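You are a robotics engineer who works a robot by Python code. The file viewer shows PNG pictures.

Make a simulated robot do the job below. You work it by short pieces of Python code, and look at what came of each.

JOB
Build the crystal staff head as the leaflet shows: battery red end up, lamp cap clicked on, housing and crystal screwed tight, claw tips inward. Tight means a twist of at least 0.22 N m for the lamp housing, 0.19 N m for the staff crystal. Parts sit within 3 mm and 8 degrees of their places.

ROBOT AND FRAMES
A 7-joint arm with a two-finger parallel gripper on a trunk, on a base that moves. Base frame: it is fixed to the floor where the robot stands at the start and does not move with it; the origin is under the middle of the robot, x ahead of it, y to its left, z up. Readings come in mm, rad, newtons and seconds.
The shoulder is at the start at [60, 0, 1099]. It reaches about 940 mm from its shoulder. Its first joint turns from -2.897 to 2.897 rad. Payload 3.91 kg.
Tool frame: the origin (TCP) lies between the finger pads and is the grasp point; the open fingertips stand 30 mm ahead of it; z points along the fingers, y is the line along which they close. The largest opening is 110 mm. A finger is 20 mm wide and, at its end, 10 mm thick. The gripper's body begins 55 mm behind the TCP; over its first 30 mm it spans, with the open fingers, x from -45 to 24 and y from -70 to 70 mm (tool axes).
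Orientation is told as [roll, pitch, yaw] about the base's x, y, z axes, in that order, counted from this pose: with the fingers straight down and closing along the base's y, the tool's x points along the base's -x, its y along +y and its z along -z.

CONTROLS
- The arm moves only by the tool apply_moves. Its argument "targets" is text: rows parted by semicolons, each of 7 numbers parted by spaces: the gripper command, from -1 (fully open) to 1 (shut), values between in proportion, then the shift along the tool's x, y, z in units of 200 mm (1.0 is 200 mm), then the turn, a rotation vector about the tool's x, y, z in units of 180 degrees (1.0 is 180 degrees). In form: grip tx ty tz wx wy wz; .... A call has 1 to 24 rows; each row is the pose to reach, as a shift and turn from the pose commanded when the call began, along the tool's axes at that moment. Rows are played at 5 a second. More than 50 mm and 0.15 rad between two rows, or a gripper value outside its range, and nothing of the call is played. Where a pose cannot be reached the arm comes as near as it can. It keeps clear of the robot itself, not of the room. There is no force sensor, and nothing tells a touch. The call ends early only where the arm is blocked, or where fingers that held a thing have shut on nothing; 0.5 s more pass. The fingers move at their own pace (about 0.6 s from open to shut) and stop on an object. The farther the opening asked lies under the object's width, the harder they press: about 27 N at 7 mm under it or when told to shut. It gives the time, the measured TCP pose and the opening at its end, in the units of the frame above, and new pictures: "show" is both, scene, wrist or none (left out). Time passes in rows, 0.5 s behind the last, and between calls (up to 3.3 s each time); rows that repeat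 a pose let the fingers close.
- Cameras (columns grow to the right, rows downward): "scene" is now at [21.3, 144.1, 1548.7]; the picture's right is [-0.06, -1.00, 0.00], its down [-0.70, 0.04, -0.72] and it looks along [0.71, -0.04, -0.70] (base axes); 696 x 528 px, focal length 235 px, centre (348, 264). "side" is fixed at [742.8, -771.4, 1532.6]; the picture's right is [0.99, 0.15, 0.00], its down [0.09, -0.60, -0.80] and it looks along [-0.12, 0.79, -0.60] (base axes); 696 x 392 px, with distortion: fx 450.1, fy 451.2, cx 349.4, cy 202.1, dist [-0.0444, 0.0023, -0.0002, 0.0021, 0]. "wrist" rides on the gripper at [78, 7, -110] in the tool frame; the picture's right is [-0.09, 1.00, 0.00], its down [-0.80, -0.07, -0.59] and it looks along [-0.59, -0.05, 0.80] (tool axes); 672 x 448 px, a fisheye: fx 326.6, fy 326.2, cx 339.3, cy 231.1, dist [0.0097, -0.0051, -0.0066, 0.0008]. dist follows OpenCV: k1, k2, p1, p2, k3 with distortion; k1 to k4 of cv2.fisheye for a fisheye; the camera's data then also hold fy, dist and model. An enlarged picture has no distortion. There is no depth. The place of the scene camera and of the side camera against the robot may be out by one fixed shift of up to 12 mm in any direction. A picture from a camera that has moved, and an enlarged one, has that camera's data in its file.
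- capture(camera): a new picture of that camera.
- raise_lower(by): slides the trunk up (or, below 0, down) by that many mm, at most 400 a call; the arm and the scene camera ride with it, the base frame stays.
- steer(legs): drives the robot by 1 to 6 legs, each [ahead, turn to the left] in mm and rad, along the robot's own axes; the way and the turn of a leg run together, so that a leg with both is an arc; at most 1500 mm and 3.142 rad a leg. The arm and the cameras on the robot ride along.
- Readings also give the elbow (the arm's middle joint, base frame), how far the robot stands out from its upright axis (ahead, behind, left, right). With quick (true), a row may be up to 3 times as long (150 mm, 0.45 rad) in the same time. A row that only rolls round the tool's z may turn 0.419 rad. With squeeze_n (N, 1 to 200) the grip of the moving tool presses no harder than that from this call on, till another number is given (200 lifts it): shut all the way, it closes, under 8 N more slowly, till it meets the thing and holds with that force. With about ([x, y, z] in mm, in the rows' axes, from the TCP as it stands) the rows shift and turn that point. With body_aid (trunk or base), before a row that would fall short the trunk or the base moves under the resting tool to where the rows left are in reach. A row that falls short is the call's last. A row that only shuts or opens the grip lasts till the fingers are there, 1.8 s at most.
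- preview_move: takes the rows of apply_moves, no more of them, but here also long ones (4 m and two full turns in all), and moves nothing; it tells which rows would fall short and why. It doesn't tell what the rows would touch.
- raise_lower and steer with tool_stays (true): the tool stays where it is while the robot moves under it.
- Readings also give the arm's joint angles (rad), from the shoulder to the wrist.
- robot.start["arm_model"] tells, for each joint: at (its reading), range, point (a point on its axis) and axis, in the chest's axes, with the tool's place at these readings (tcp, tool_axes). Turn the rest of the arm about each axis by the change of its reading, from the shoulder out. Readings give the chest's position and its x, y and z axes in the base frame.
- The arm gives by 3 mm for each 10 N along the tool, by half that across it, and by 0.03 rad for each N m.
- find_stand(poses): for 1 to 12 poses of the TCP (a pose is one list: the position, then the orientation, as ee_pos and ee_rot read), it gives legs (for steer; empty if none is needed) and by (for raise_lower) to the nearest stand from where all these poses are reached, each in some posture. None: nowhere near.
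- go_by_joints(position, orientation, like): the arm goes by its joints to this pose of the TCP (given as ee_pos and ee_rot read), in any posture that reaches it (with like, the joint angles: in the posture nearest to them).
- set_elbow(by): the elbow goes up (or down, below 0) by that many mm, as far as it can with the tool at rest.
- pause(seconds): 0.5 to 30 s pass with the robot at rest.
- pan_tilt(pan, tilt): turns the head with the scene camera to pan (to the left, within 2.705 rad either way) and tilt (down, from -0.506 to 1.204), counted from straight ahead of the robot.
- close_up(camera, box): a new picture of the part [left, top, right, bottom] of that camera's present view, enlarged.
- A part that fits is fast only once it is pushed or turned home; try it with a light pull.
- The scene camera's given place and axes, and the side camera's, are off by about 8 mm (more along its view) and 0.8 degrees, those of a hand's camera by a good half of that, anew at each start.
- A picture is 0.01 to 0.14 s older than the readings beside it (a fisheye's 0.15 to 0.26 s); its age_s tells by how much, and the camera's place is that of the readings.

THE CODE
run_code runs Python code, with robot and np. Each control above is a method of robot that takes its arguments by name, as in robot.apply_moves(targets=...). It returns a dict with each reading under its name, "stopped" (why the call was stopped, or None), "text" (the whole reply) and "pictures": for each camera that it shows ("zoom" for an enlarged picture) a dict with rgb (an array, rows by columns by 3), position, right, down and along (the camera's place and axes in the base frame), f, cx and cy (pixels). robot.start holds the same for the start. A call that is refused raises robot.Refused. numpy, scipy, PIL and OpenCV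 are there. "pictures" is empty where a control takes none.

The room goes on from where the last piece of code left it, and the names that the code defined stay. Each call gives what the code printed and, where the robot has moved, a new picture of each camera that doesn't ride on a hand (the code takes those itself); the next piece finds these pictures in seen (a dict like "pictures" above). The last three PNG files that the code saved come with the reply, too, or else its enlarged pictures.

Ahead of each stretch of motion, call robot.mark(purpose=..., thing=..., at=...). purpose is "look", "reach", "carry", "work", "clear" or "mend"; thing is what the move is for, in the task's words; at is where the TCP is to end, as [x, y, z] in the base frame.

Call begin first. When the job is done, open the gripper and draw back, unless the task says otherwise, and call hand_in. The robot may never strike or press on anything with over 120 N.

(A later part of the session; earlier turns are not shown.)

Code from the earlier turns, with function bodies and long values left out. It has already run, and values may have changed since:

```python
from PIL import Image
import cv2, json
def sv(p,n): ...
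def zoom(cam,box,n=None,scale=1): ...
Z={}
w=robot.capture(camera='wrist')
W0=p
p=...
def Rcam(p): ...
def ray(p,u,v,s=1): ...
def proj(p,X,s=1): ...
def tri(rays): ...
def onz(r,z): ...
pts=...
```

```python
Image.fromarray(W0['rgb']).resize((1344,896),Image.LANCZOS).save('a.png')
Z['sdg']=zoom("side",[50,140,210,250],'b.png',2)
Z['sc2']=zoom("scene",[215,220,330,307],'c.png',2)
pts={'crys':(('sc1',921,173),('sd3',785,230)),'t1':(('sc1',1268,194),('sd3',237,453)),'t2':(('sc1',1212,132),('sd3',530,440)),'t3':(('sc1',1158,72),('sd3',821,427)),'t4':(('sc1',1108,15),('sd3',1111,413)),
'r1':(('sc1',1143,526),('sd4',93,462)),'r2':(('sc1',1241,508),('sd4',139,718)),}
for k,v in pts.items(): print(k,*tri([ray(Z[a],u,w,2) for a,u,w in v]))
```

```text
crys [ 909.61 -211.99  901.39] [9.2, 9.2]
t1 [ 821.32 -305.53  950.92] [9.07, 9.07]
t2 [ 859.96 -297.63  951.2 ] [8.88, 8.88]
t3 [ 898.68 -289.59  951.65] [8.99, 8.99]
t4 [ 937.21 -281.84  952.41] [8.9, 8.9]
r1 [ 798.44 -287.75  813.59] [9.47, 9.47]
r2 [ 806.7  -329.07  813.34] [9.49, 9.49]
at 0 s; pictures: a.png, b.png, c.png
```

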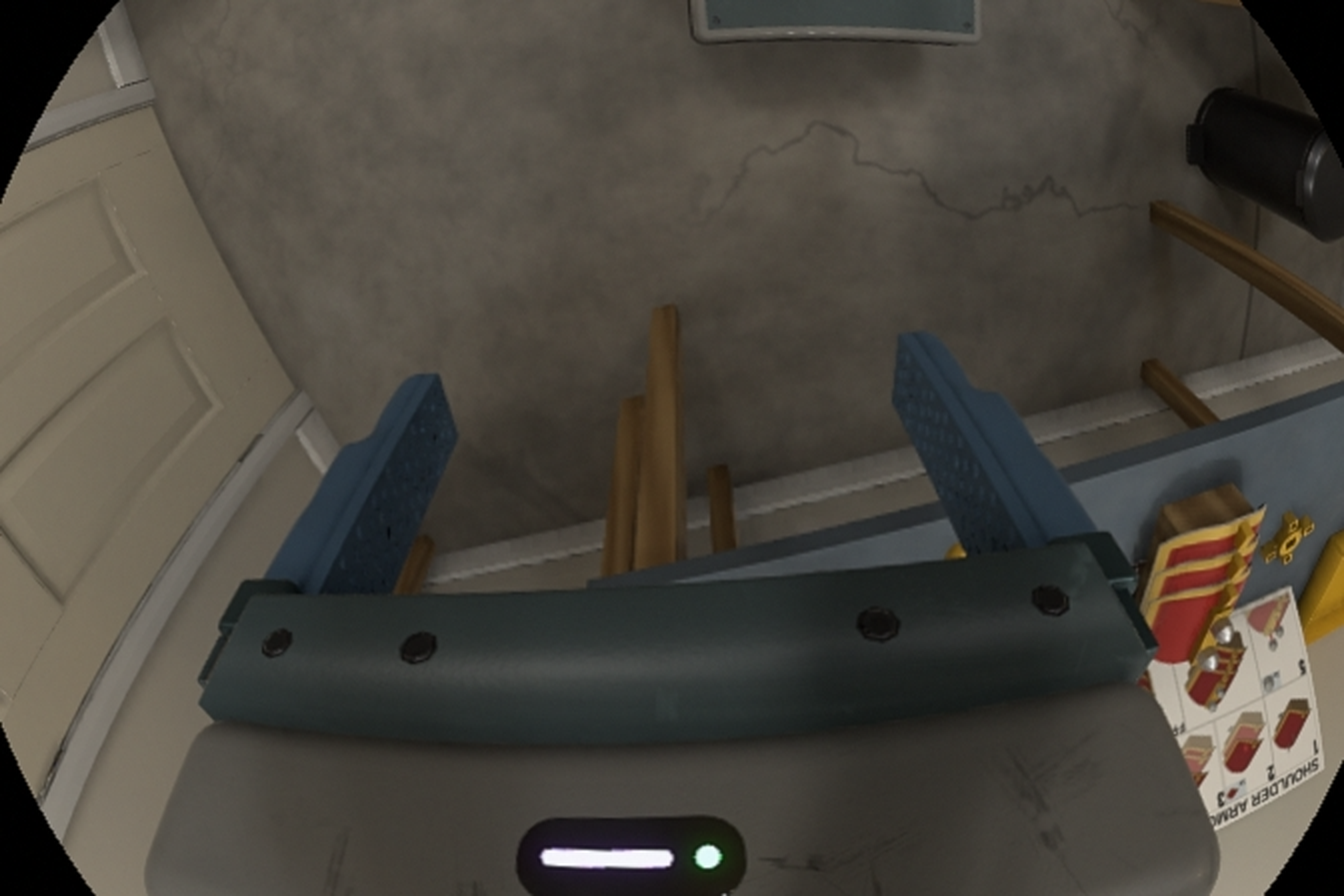

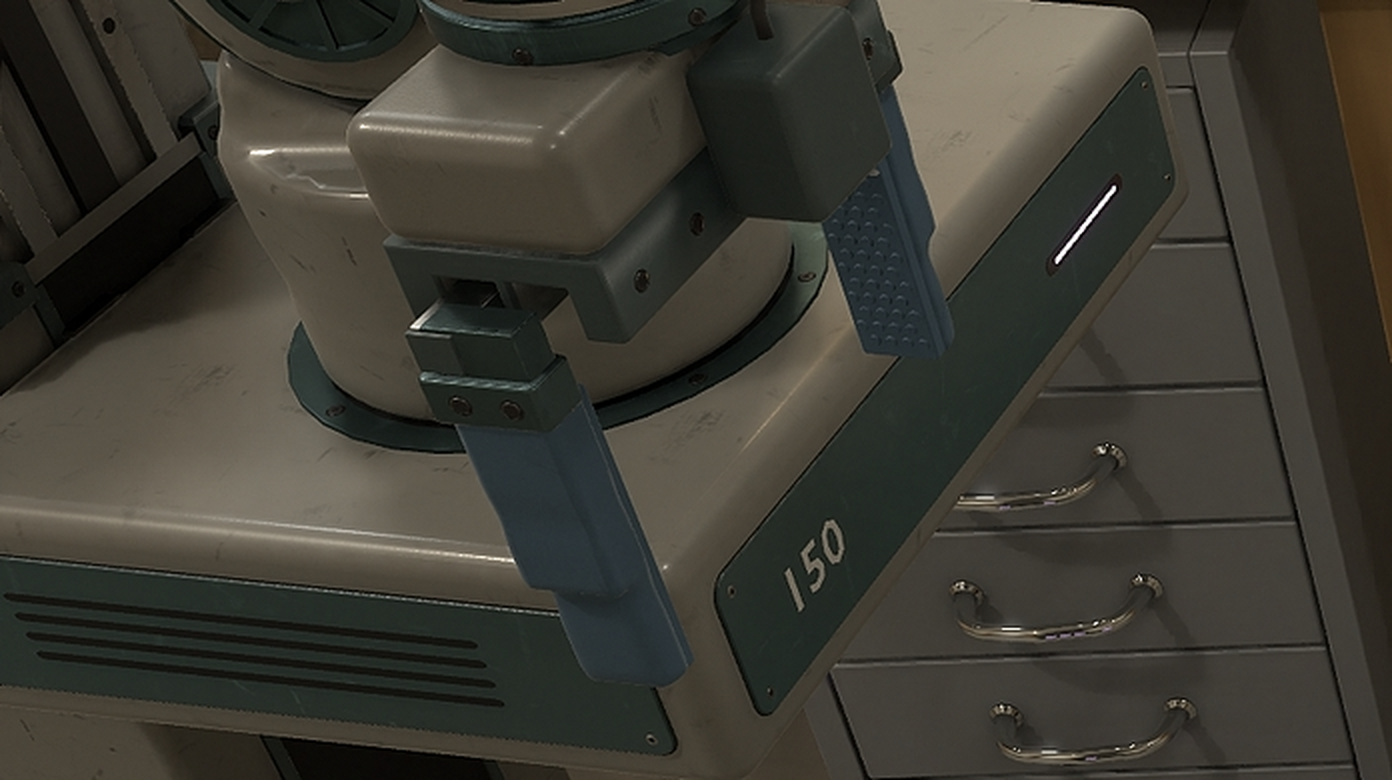

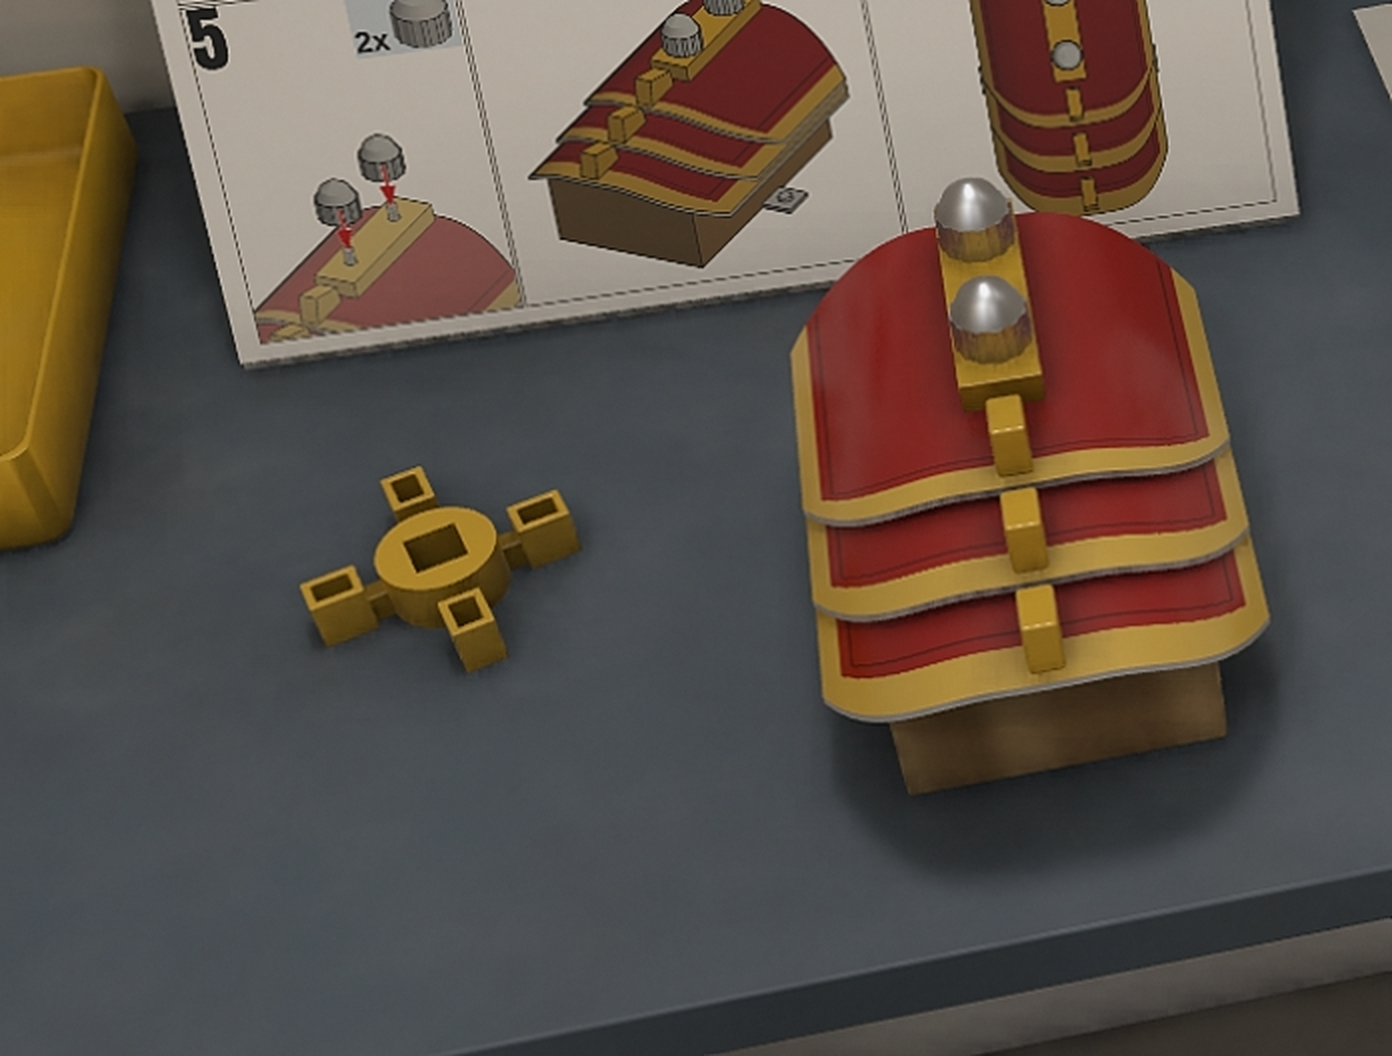

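```python
from scipy.spatial.transform import Rotation as Rot
from scipy.optimize import least_squares
print('cross',*tri([ray(Z['sc2'],435,548,2),ray(Z['sd5'],685,283,2)]))
print('armour studs',*tri([ray(Z['sc2'],973,180,2),ray(Z['sd5'],964,307,2)]))
for k,u,v in [('sc1',0,950),('sc1',1392,672),('sc2',445,1055),('sc2',1392,868)]: print('edge',onz(ray(Z[k],u,v,2),808))
S0=robot.start['pictures']
print('leaflet',*tri([ray(S0['scene'],408,167.5),ray(S0['side'],682,257)]),*tri([ray(S0['scene'],412,226),ray(S0['side'],542,367)]))
print('platform',*tri([ray(S0['scene'],308,406),ray(S0['side'],190,142)]))
R0=np.diag([-1.,1,-1])
def Rtool(rpy): return Rot.from_euler('xyz',rpy).as_matrix()@R0
def rpy_of(R): return Rot.from_matrix(R@R0.T).as_euler('xyz')
AM=robot.start['arm_model']
def fk(q):
    R=np.eye(3);t=np.zeros(3);P=[]
    for i in range(7):
        a=np.array(AM['axis'][i]);a/=np.linalg.norm(a);p=np.array(AM['point'][i])
        P.append(R@p+t)
        Ri=Rot.from_rotvec(a*(q[i]-AM['at'][i])).as_matrix()
        t=t+R@(p-Ri@p);R=R@Ri
    return R@np.array(AM['tcp'])+t,R@np.array(AM['tool_axes']).T,np.array(P)
def ik(pos,R,q0,chest):
    lo,hi=np.array(AM['range']).T
    def f(q):
        p,Rq,_=fk(q); return np.r_[p+chest-pos,300*Rot.from_matrix(Rq@R.T).as_rotvec(),0.5*(q-q0)]
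    s=least_squares(f,np.clip(q0,lo+1e-3,hi-1e-3),bounds=(lo,hi)); return s.x,np.linalg.norm(s.fun[:6])
ch=np.array([280,0,1100.])
for n,p,y in [('gold',[704,0,840],.2),('staff',[819,-100,1000],.2),('hi',[819,-100,1150],.2),('cross',[780,490,840],.4),('claw4',[937,-282,950],1.77),('claw4hi',[937,-282,1100],1.77),('silver',[693,102,840],.2)]:
    q,e=ik(np.array(p),Rtool([0,0,y]),np.array(AM['at']),ch); print(n,q,round(e,2),fk(q)[2][3]+ch)
print(robot.find_stand(poses=[[780,490,840,0,0,.4],[937,-282,1100,0,0,1.77],[693,102,840,0,0,.2]])['text'])
for X in [[313.2,-200.4,1087.4],[333.2,-200.4,1087.4],[313.2,-320.4,1087.4],[333.2,-320.4,1087.4]]: print(proj(Z['sdg'],X,2))
```

```text
cross [752.04 508.86 839.45] [11.24, 11.24]
armour studs [812.75 310.94 946.68] [10.23, 10.23]
edge [630.66 159.89 808.  ]
edge [ 731.05 -354.76  808.  ]
edge [568.36 477.98 808.  ]
edge [625.54 180.13 808.  ]
leaflet [1162.03 -225.13 1076.12] [6.07, 6.07] [1020.01 -261.21  821.71] [10.26, 10.26]
platform [170.32 214.55 941.28] [17.33, 17.33]
gold [-0.17  0.66 -0.2   2.3   0.55  0.23 -0.72] 0.0 [ 598.37   37.93 1378.64]
staff [-0.25  0.55 -0.6   1.85  0.4   0.86 -0.74] 0.0 [ 564.68   36.23 1406.67]
hi [-0.35  0.38 -0.72  1.65  0.26  1.22 -0.63] 0.0 [ 505.34   33.61 1442.61]
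cross [-1.05  1.17 -0.43  1.11  0.48  0.96  0.18] 0.0 [ 533.81  307.14 1217.92]
claw4 [ 0.33  0.97 -0.23  1.1   0.21  1.09 -2.33] 0.0 [ 654.36 -115.96 1283.15]
claw4hi [ 0.3   0.86 -0.34  0.89  0.26  1.42 -2.33] 0.0 [ 634.46 -102.81 1320.33]
silver [-0.49  0.66 -0.24  2.29  0.64  0.25 -0.52] 0.0 [ 575.84  117.05 1376.6 ]
legs: [[375.0, 0.0]]
by: 0.0
[[884.1  335.98]]
[[959.95 343.17]]
[[608.9  651.51]]
[[694.38 660.85]]
at 0 s; pictures: scene, side
```

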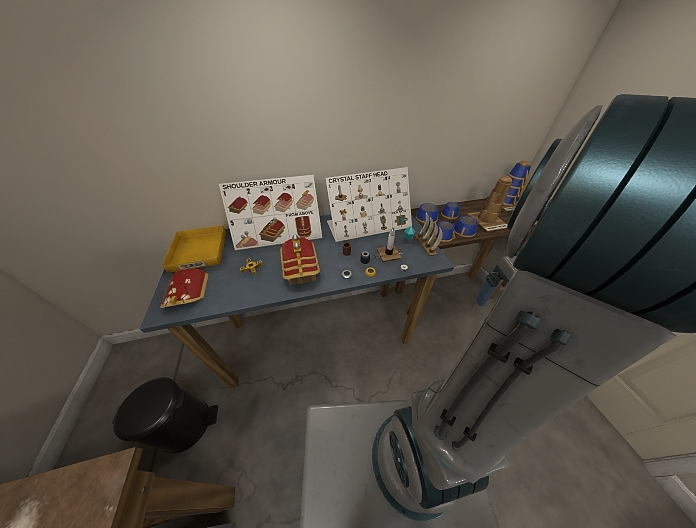

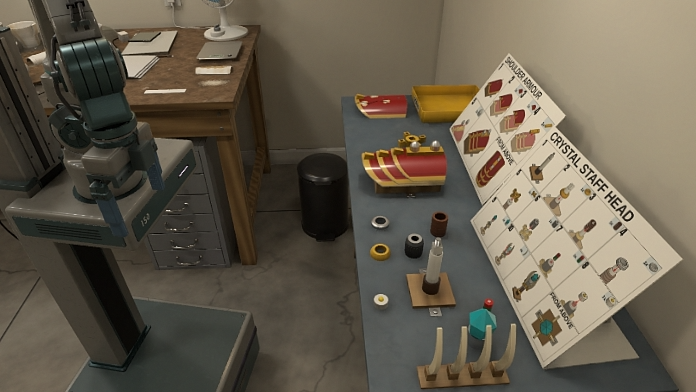

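```python
for n,p in [('cross',[752,509,840,0,0,.4]),('crosshi',[752,509,1040,0,0,.4]),('claw4',[937,-290,950,0,0,1.77]),('claw4hi',[937,-290,1020,0,0,1.77]),('silver',[693,102,840,0,0,.2]),('staffhi',[870,-90,1150,0,0,.2])]:
    print(n,robot.find_stand(poses=[p])['text'].replace('\n',' '))
```

```text
cross legs: [[0.0, 0.588], [270.4, 0.0], [0.0, -0.588]] by: 0.0
crosshi legs: [[0.0, 0.785], [318.2, 0.0], [0.0, -0.785]] by: 0.0
claw4 legs: [[0.0, -0.644], [375.0, 0.0], [0.0, 0.644]] by: 0.0
claw4hi legs: [[0.0, -0.197], [382.4, 0.0], [0.0, 0.197]] by: 0.0
silver legs: [[75.0, 0.0]] by: 0.0
staffhi legs: [[300.0, 0.0]] by: 0.0
at 0 s; pictures: scene, side
```

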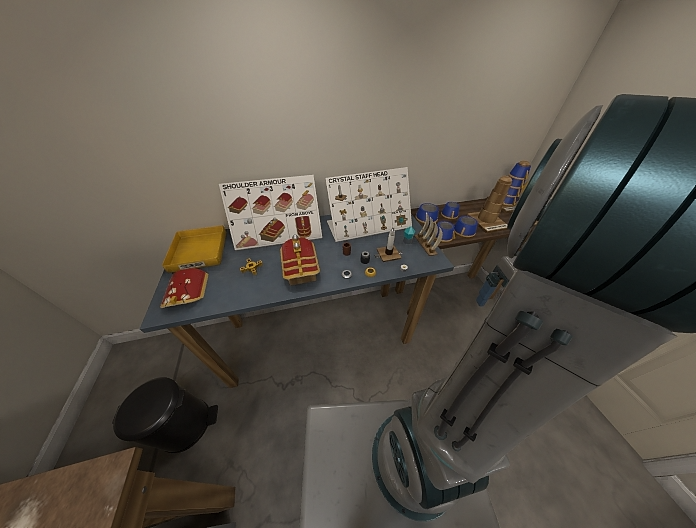

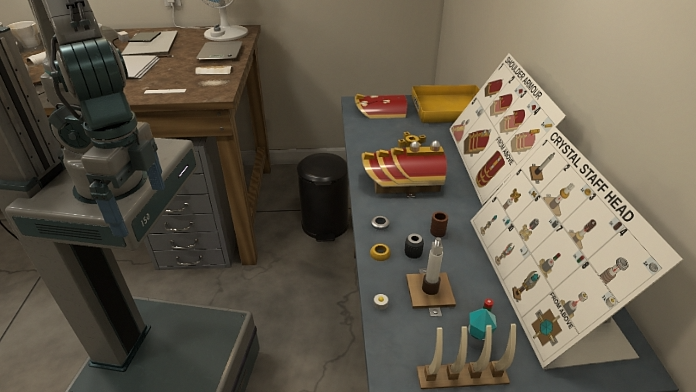

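```python
robot.mark(purpose="reach",thing="gold ring",at=[643,-255,1117])
r=robot.steer(legs=[[320,0]]); print(r['text']); last=r
w=robot.capture(camera='wrist'); W1=w['pictures']['wrist']; print(w['text'])
Image.fromarray(W1['rgb']).resize((1344,896),Image.LANCZOS).save('a.png')
```

```text
time_s: 2.4
ee_pos: [652.2, -256.2, 1117.1]
ee_rot: [0.0, 0.0, -0.001]
gripper_width: 110.0
joint angles: [-0.164, 0.059, -0.965, 2.101, 0.058, 1.009, -0.831]
elbow: [438.9, -25.8, 1478.2]
trunk travel left (down, up): [-544.0, 66.0]
robot x, y, heading: [331.8, 3.1, -0.003]
stands out: [381.0, 250.0, 258.0, 325.0]
chest position: [329.2, 0.0, 1099.4]
chest axes: [[1.0, -0.0019, -0.0003], [0.0019, 1.0, 0.0], [0.0003, 0.0, 1.0]]
head pan, tilt: [-0.061, 0.771]
taken
at 2 s; pictures: scene, side, a.png
```

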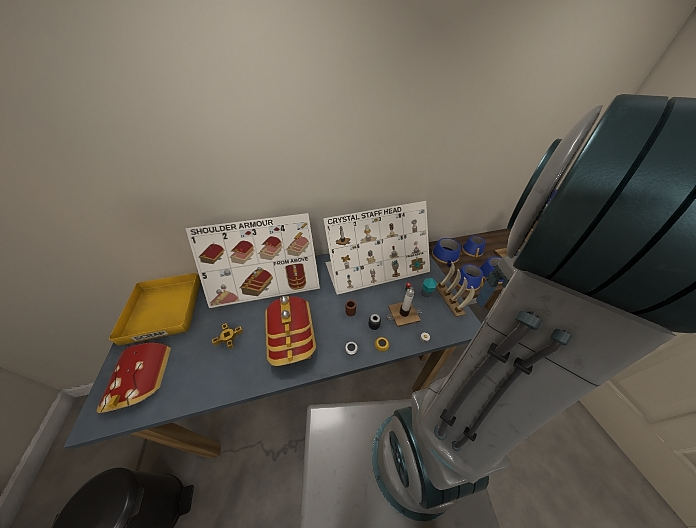

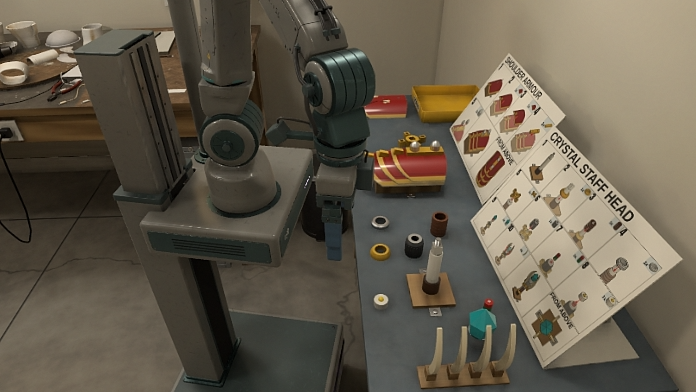

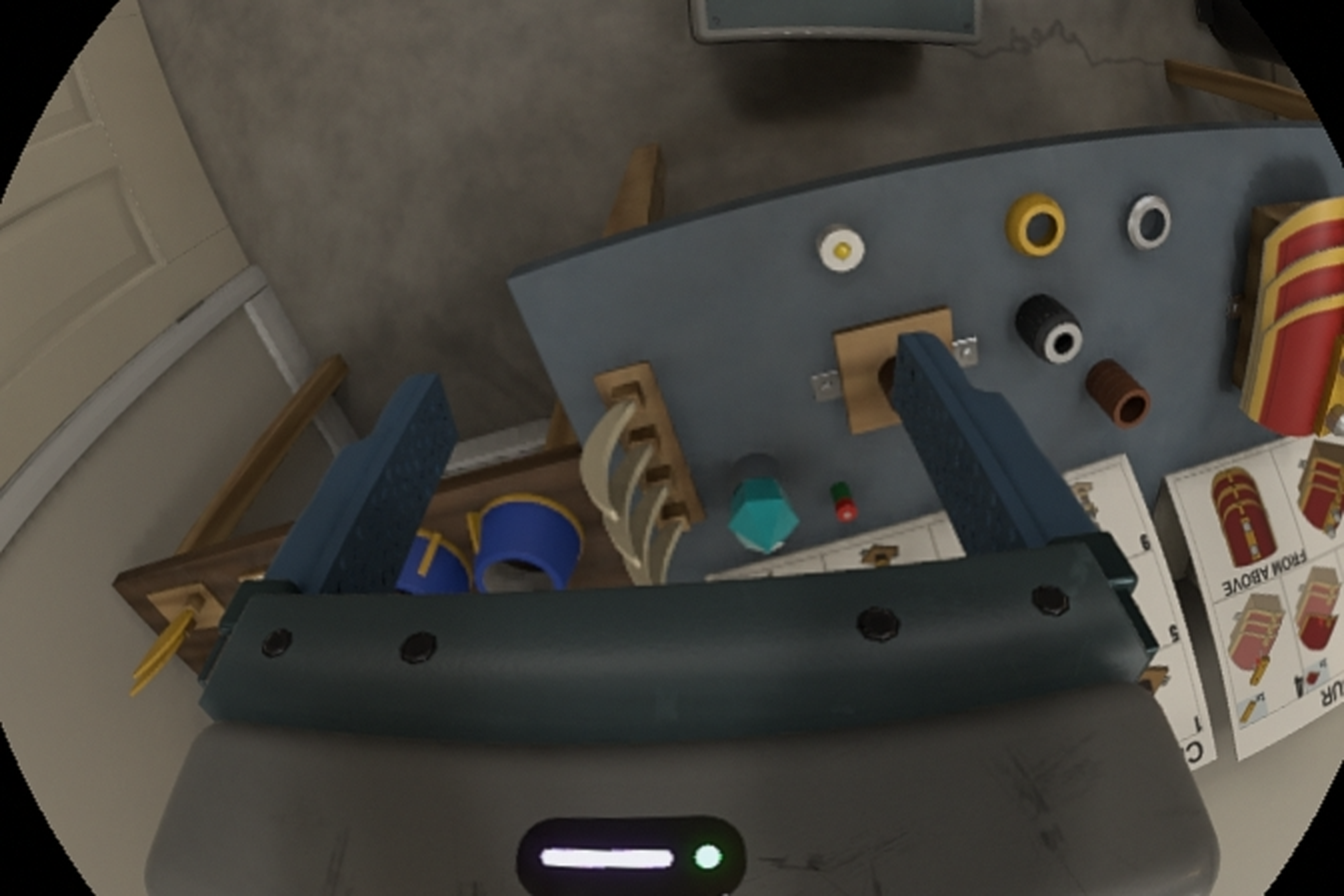

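```python
POSE={}
def zk(key,cam,box,n=None,scale=2):
    p=zoom(cam,box,n,scale); p['cam']=cam; p['ee']=(np.array(last['ee_pos'],float),np.array(last['ee_rot'],float)); p['t']=last['time_s']; Z[key]=p; return p
for k in Z: Z[k]['cam']='scene' if k.startswith('sc') else 'side'; Z[k]['t']=0.0
zk('w1a','wrist',[490,85,602,220],'a.png')
zk('w1b','wrist',[385,100,500,225],'b.png')
zk('w1c','wrist',[280,170,440,295],'c.png')
for k in ['w1a','w1b','w1c']: print(k,{a:(b if a!='rgb' else b.shape) for a,b in Z[k].items()})
print({a:(b if a!='rgb' else b.shape) for a,b in W1.items()})
```

```text
w1a {'position': array([ 574.8, -248.2, 1227. ]), 'right': array([ 0.09,  1.  , -0.  ]), 'down': array([ 0.8 , -0.07,  0.59]), 'along': array([ 0.59, -0.05, -0.8 ]), 'f': 1033.8, 'cx': -513.2, 'cy': 684.8, 'age_s': 0.183, 'rgb': (672, 672, 3), 'cam': 'wrist', 'ee': (array([ 652.2, -256.2, 1117.1]), array([ 0.,  0., -0.])), 't': 2.4}
w1b {'position': array([ 574.8, -248.2, 1227. ]), 'right': array([ 0.09,  1.  , -0.  ]), 'down': array([ 0.8 , -0.07,  0.59]), 'along': array([ 0.59, -0.05, -0.8 ]), 'f': 1507.2, 'cx': -198.8, 'cy': 700.1, 'age_s': 0.183, 'rgb': (672, 672, 3), 'cam': 'wrist', 'ee': (array([ 652.2, -256.2, 1117.1]), array([ 0.,  0., -0.])), 't': 2.4}
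w1c {'position': array([ 574.8, -248.2, 1227. ]), 'right': array([ 0.09,  1.  , -0.  ]), 'down': array([ 0.8 , -0.07,  0.59]), 'along': array([ 0.59, -0.05, -0.8 ]), 'f': 1321.7, 'cx': 245.5, 'cy': 330.0, 'age_s': 0.183, 'rgb': (672, 672, 3), 'cam': 'wrist', 'ee': (array([ 652.2, -256.2, 1117.1]), array([ 0.,  0., -0.])), 't': 2.4}
{'position': array([ 574.8, -248.2, 1227. ]), 'right': array([ 0.09,  1.  , -0.  ]), 'down': array([ 0.8 , -0.07,  0.59]), 'along': array([ 0.59, -0.05, -0.8 ]), 'f': 326.6, 'cx': 339.3, 'cy': 231.1, 'fy': 326.2, 'dist': array([ 0.01, -0.01, -0.01,  0.  ]), 'model': 'fisheye', 'age_s': 0.183, 'rgb': (448, 672, 3)}
at 2 s; pictures: a.png, b.png, c.png
```

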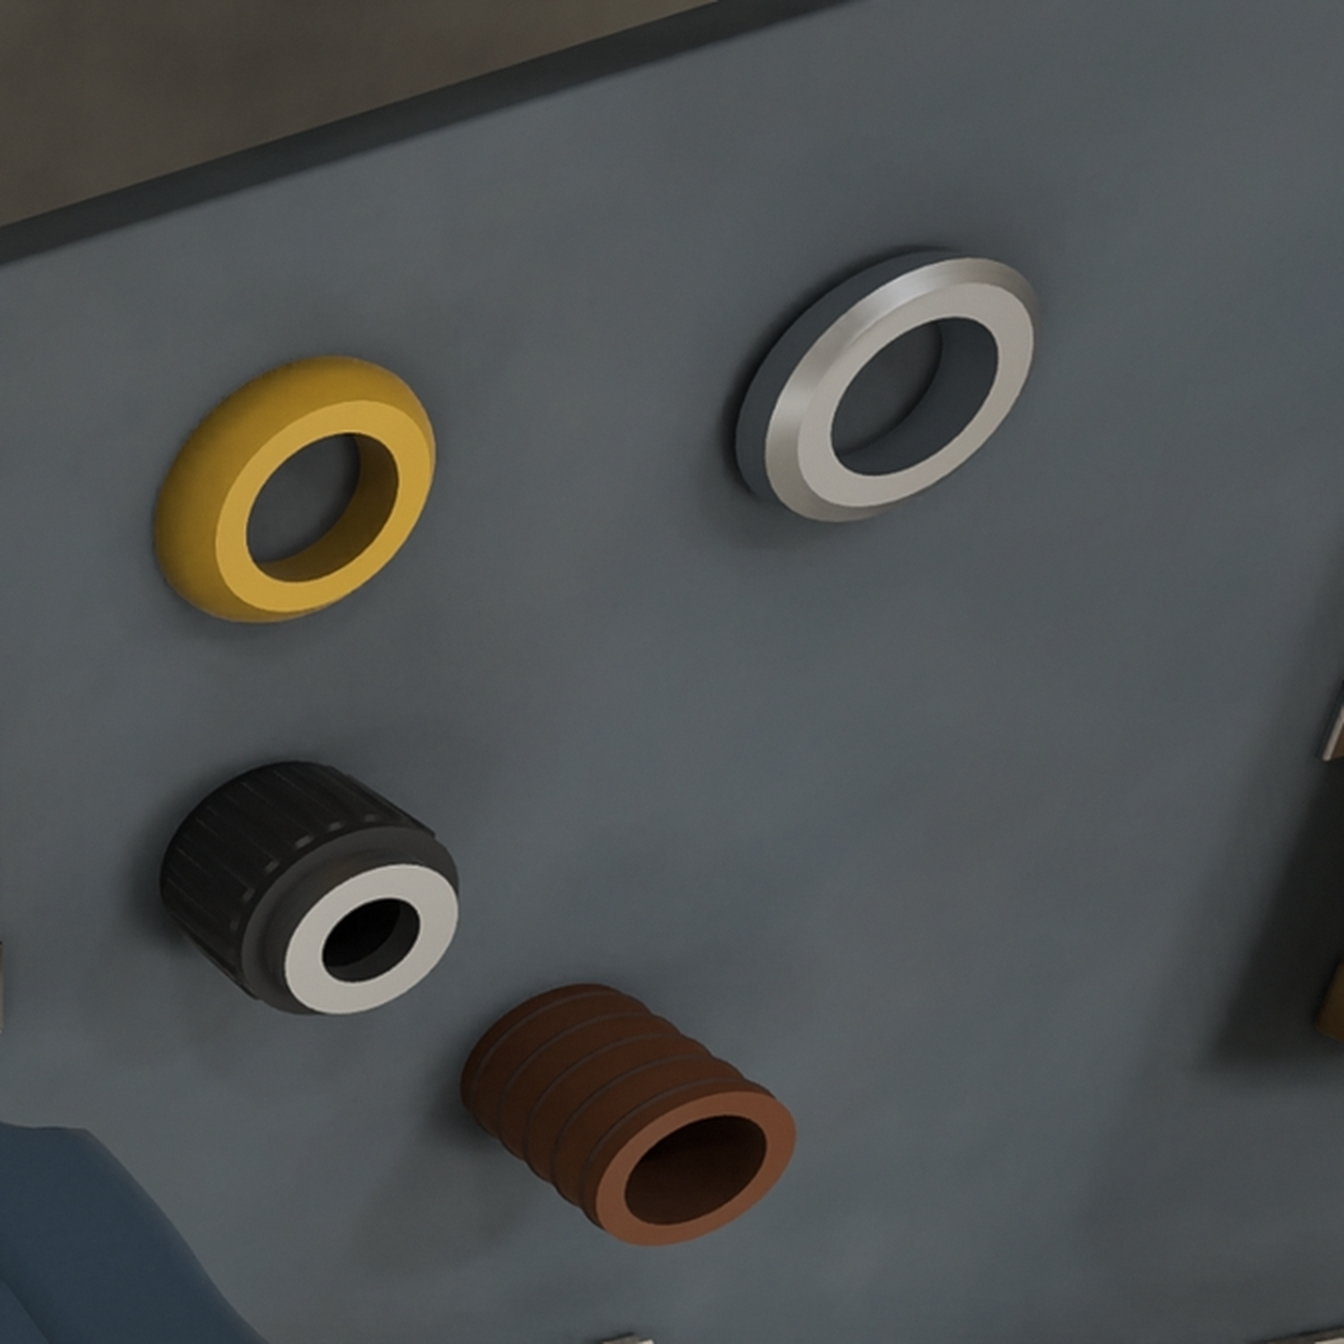

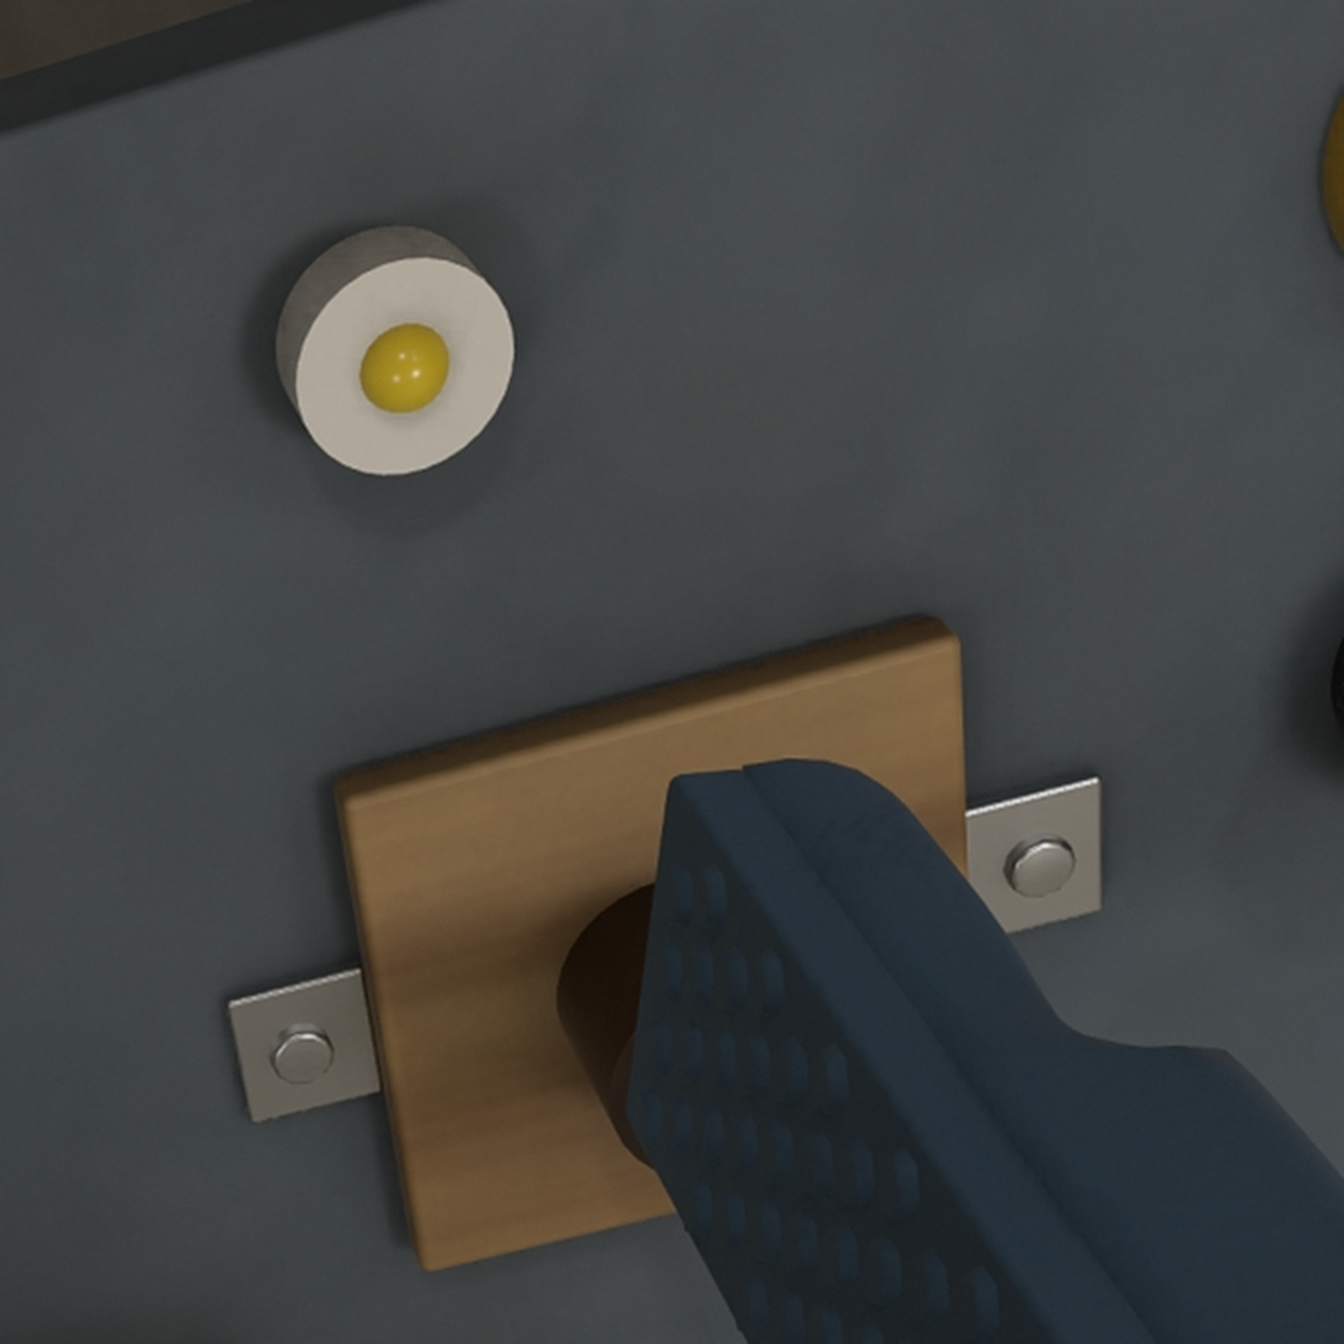

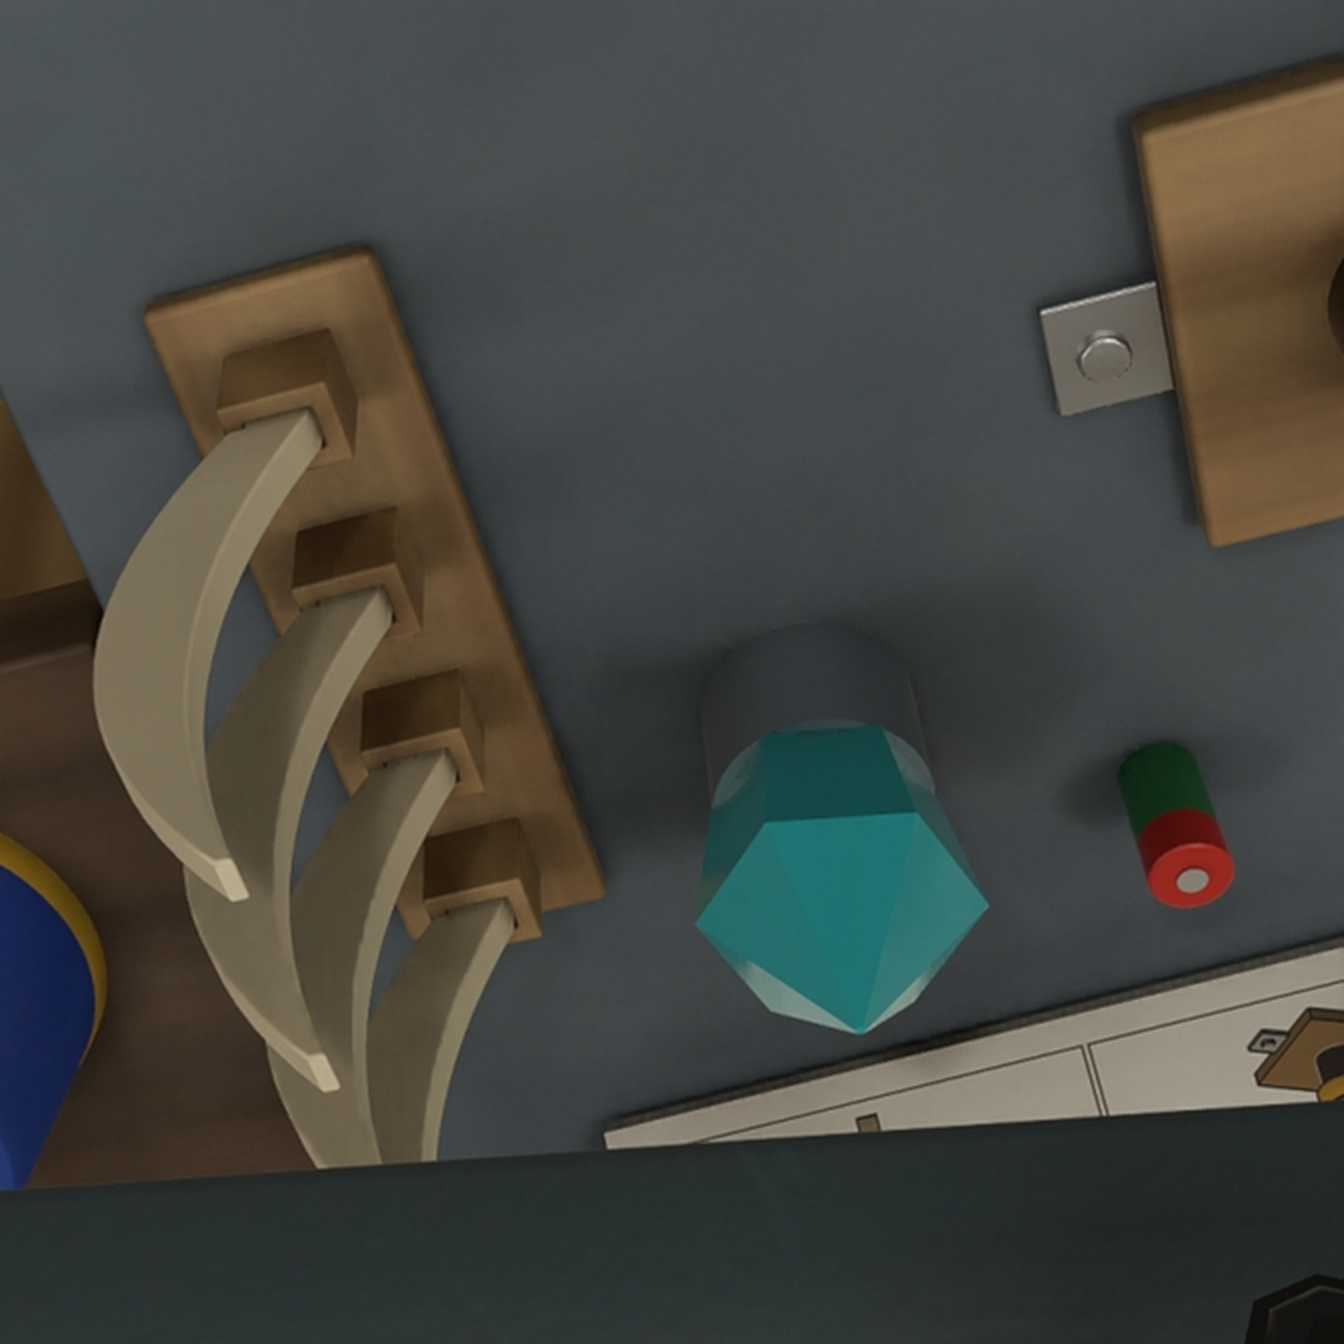

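```python
zk('sc3','scene',[335,275,451,363],'a.png')
zk('sc4','scene',[395,250,511,338],'b.png')
zk('sc5','scene',[195,285,311,373],'c.png');
```

```text
at 2 s; pictures: a.png, b.png, c.png
```

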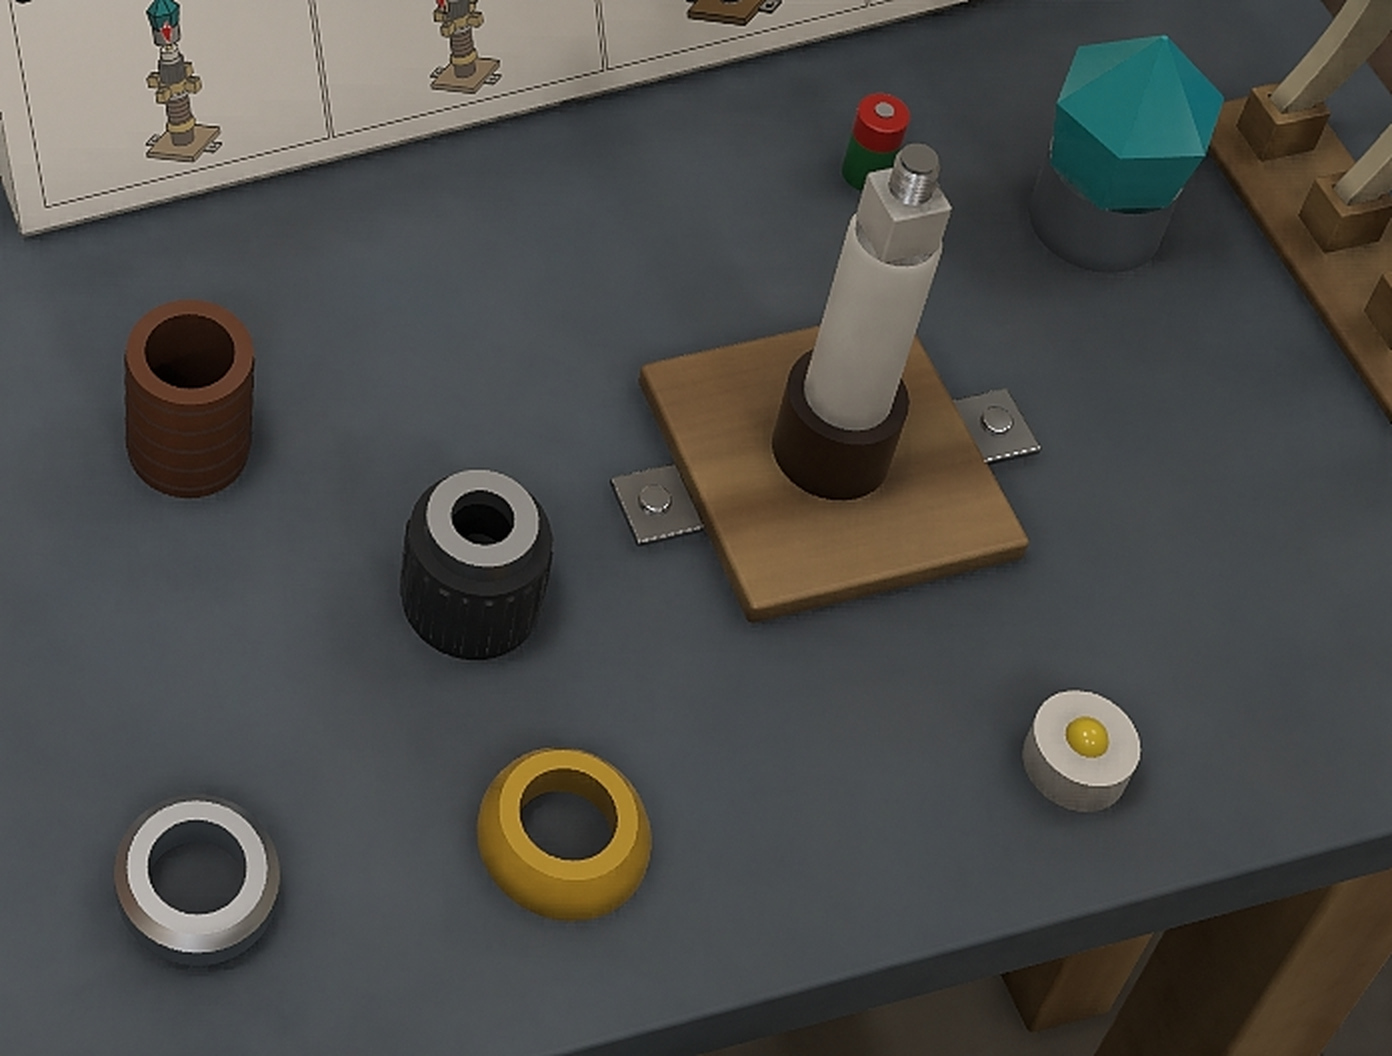

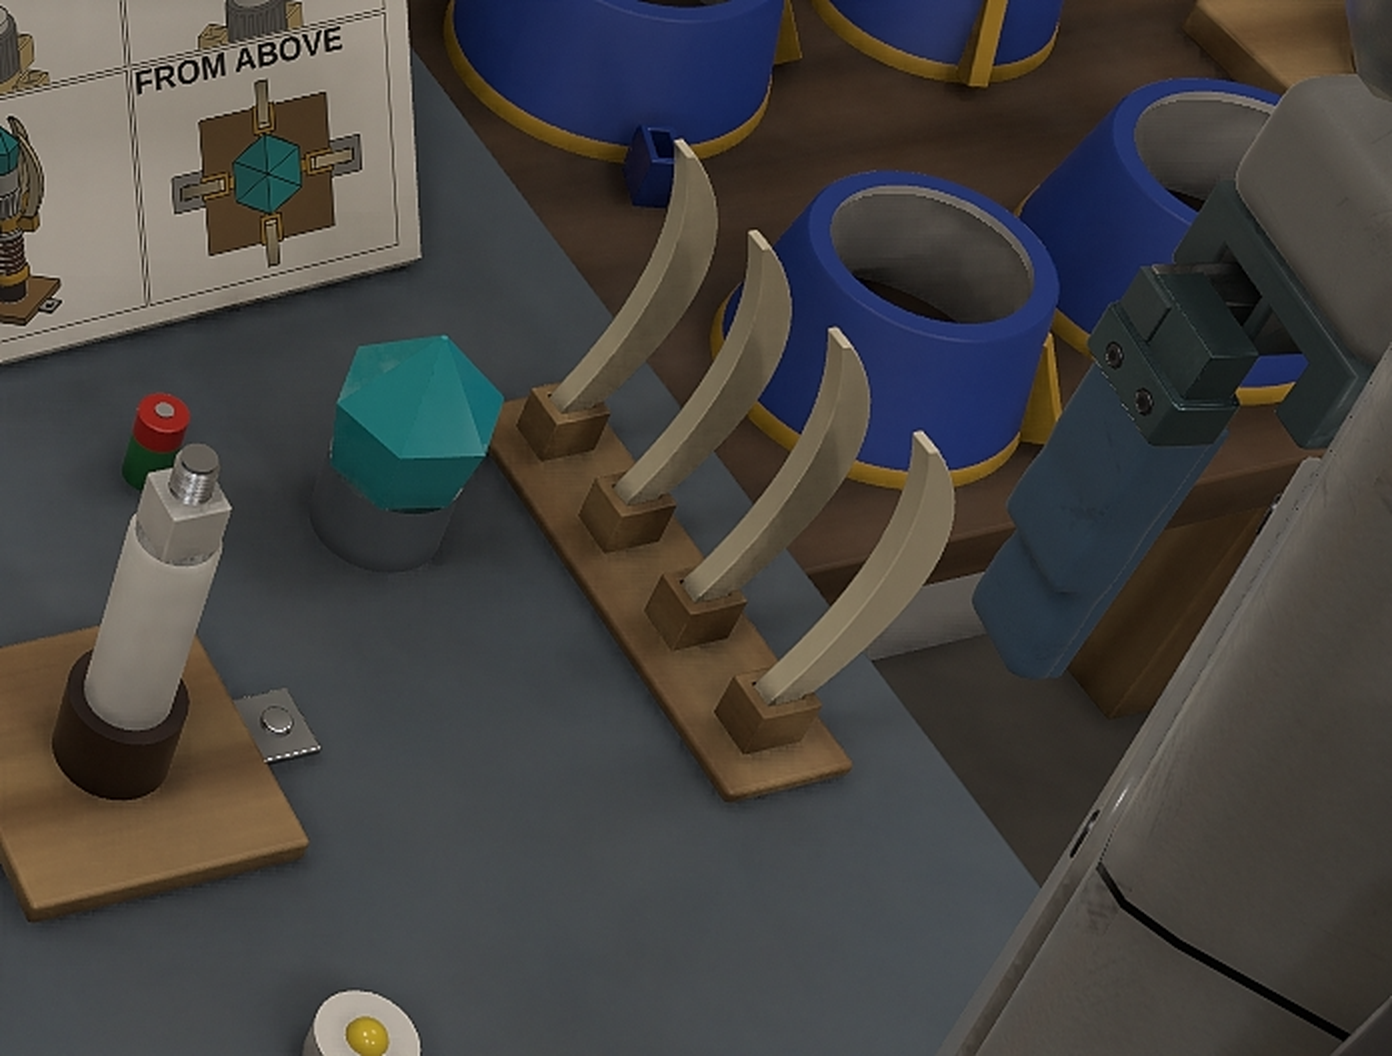

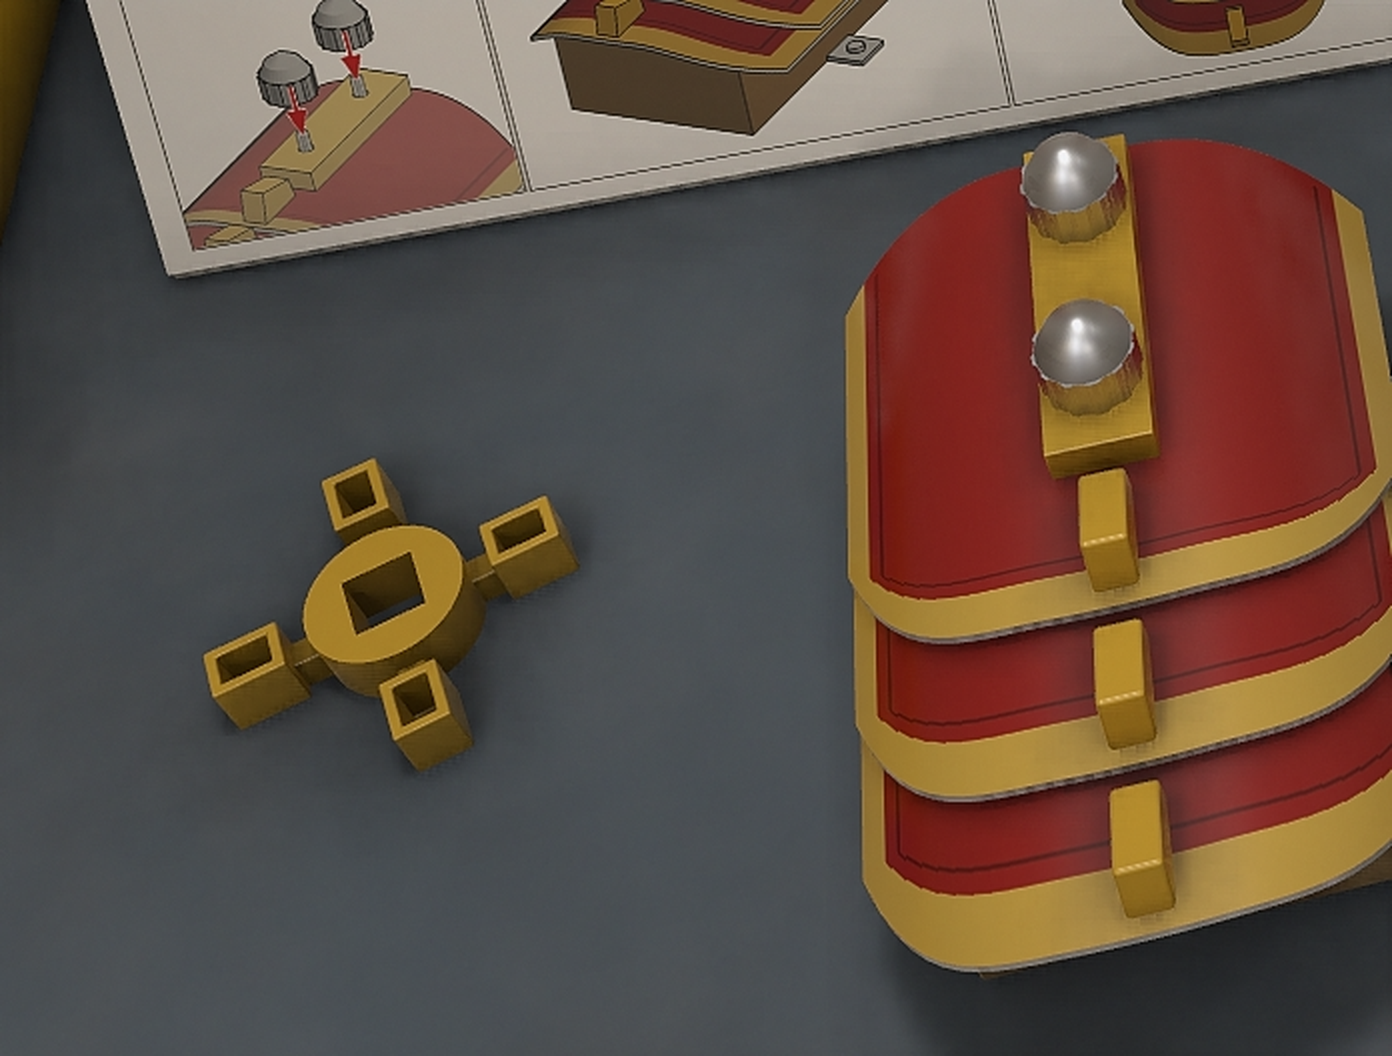

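```python
zk('w1f','wrist',[150,175,270,300],'a.png')
zk('w1g','wrist',[420,155,545,280],'b.png')
zk('sdg2','side',[280,200,396,265],'c.png');
```

```text
at 2 s; pictures: a.png, b.png, c.png
```

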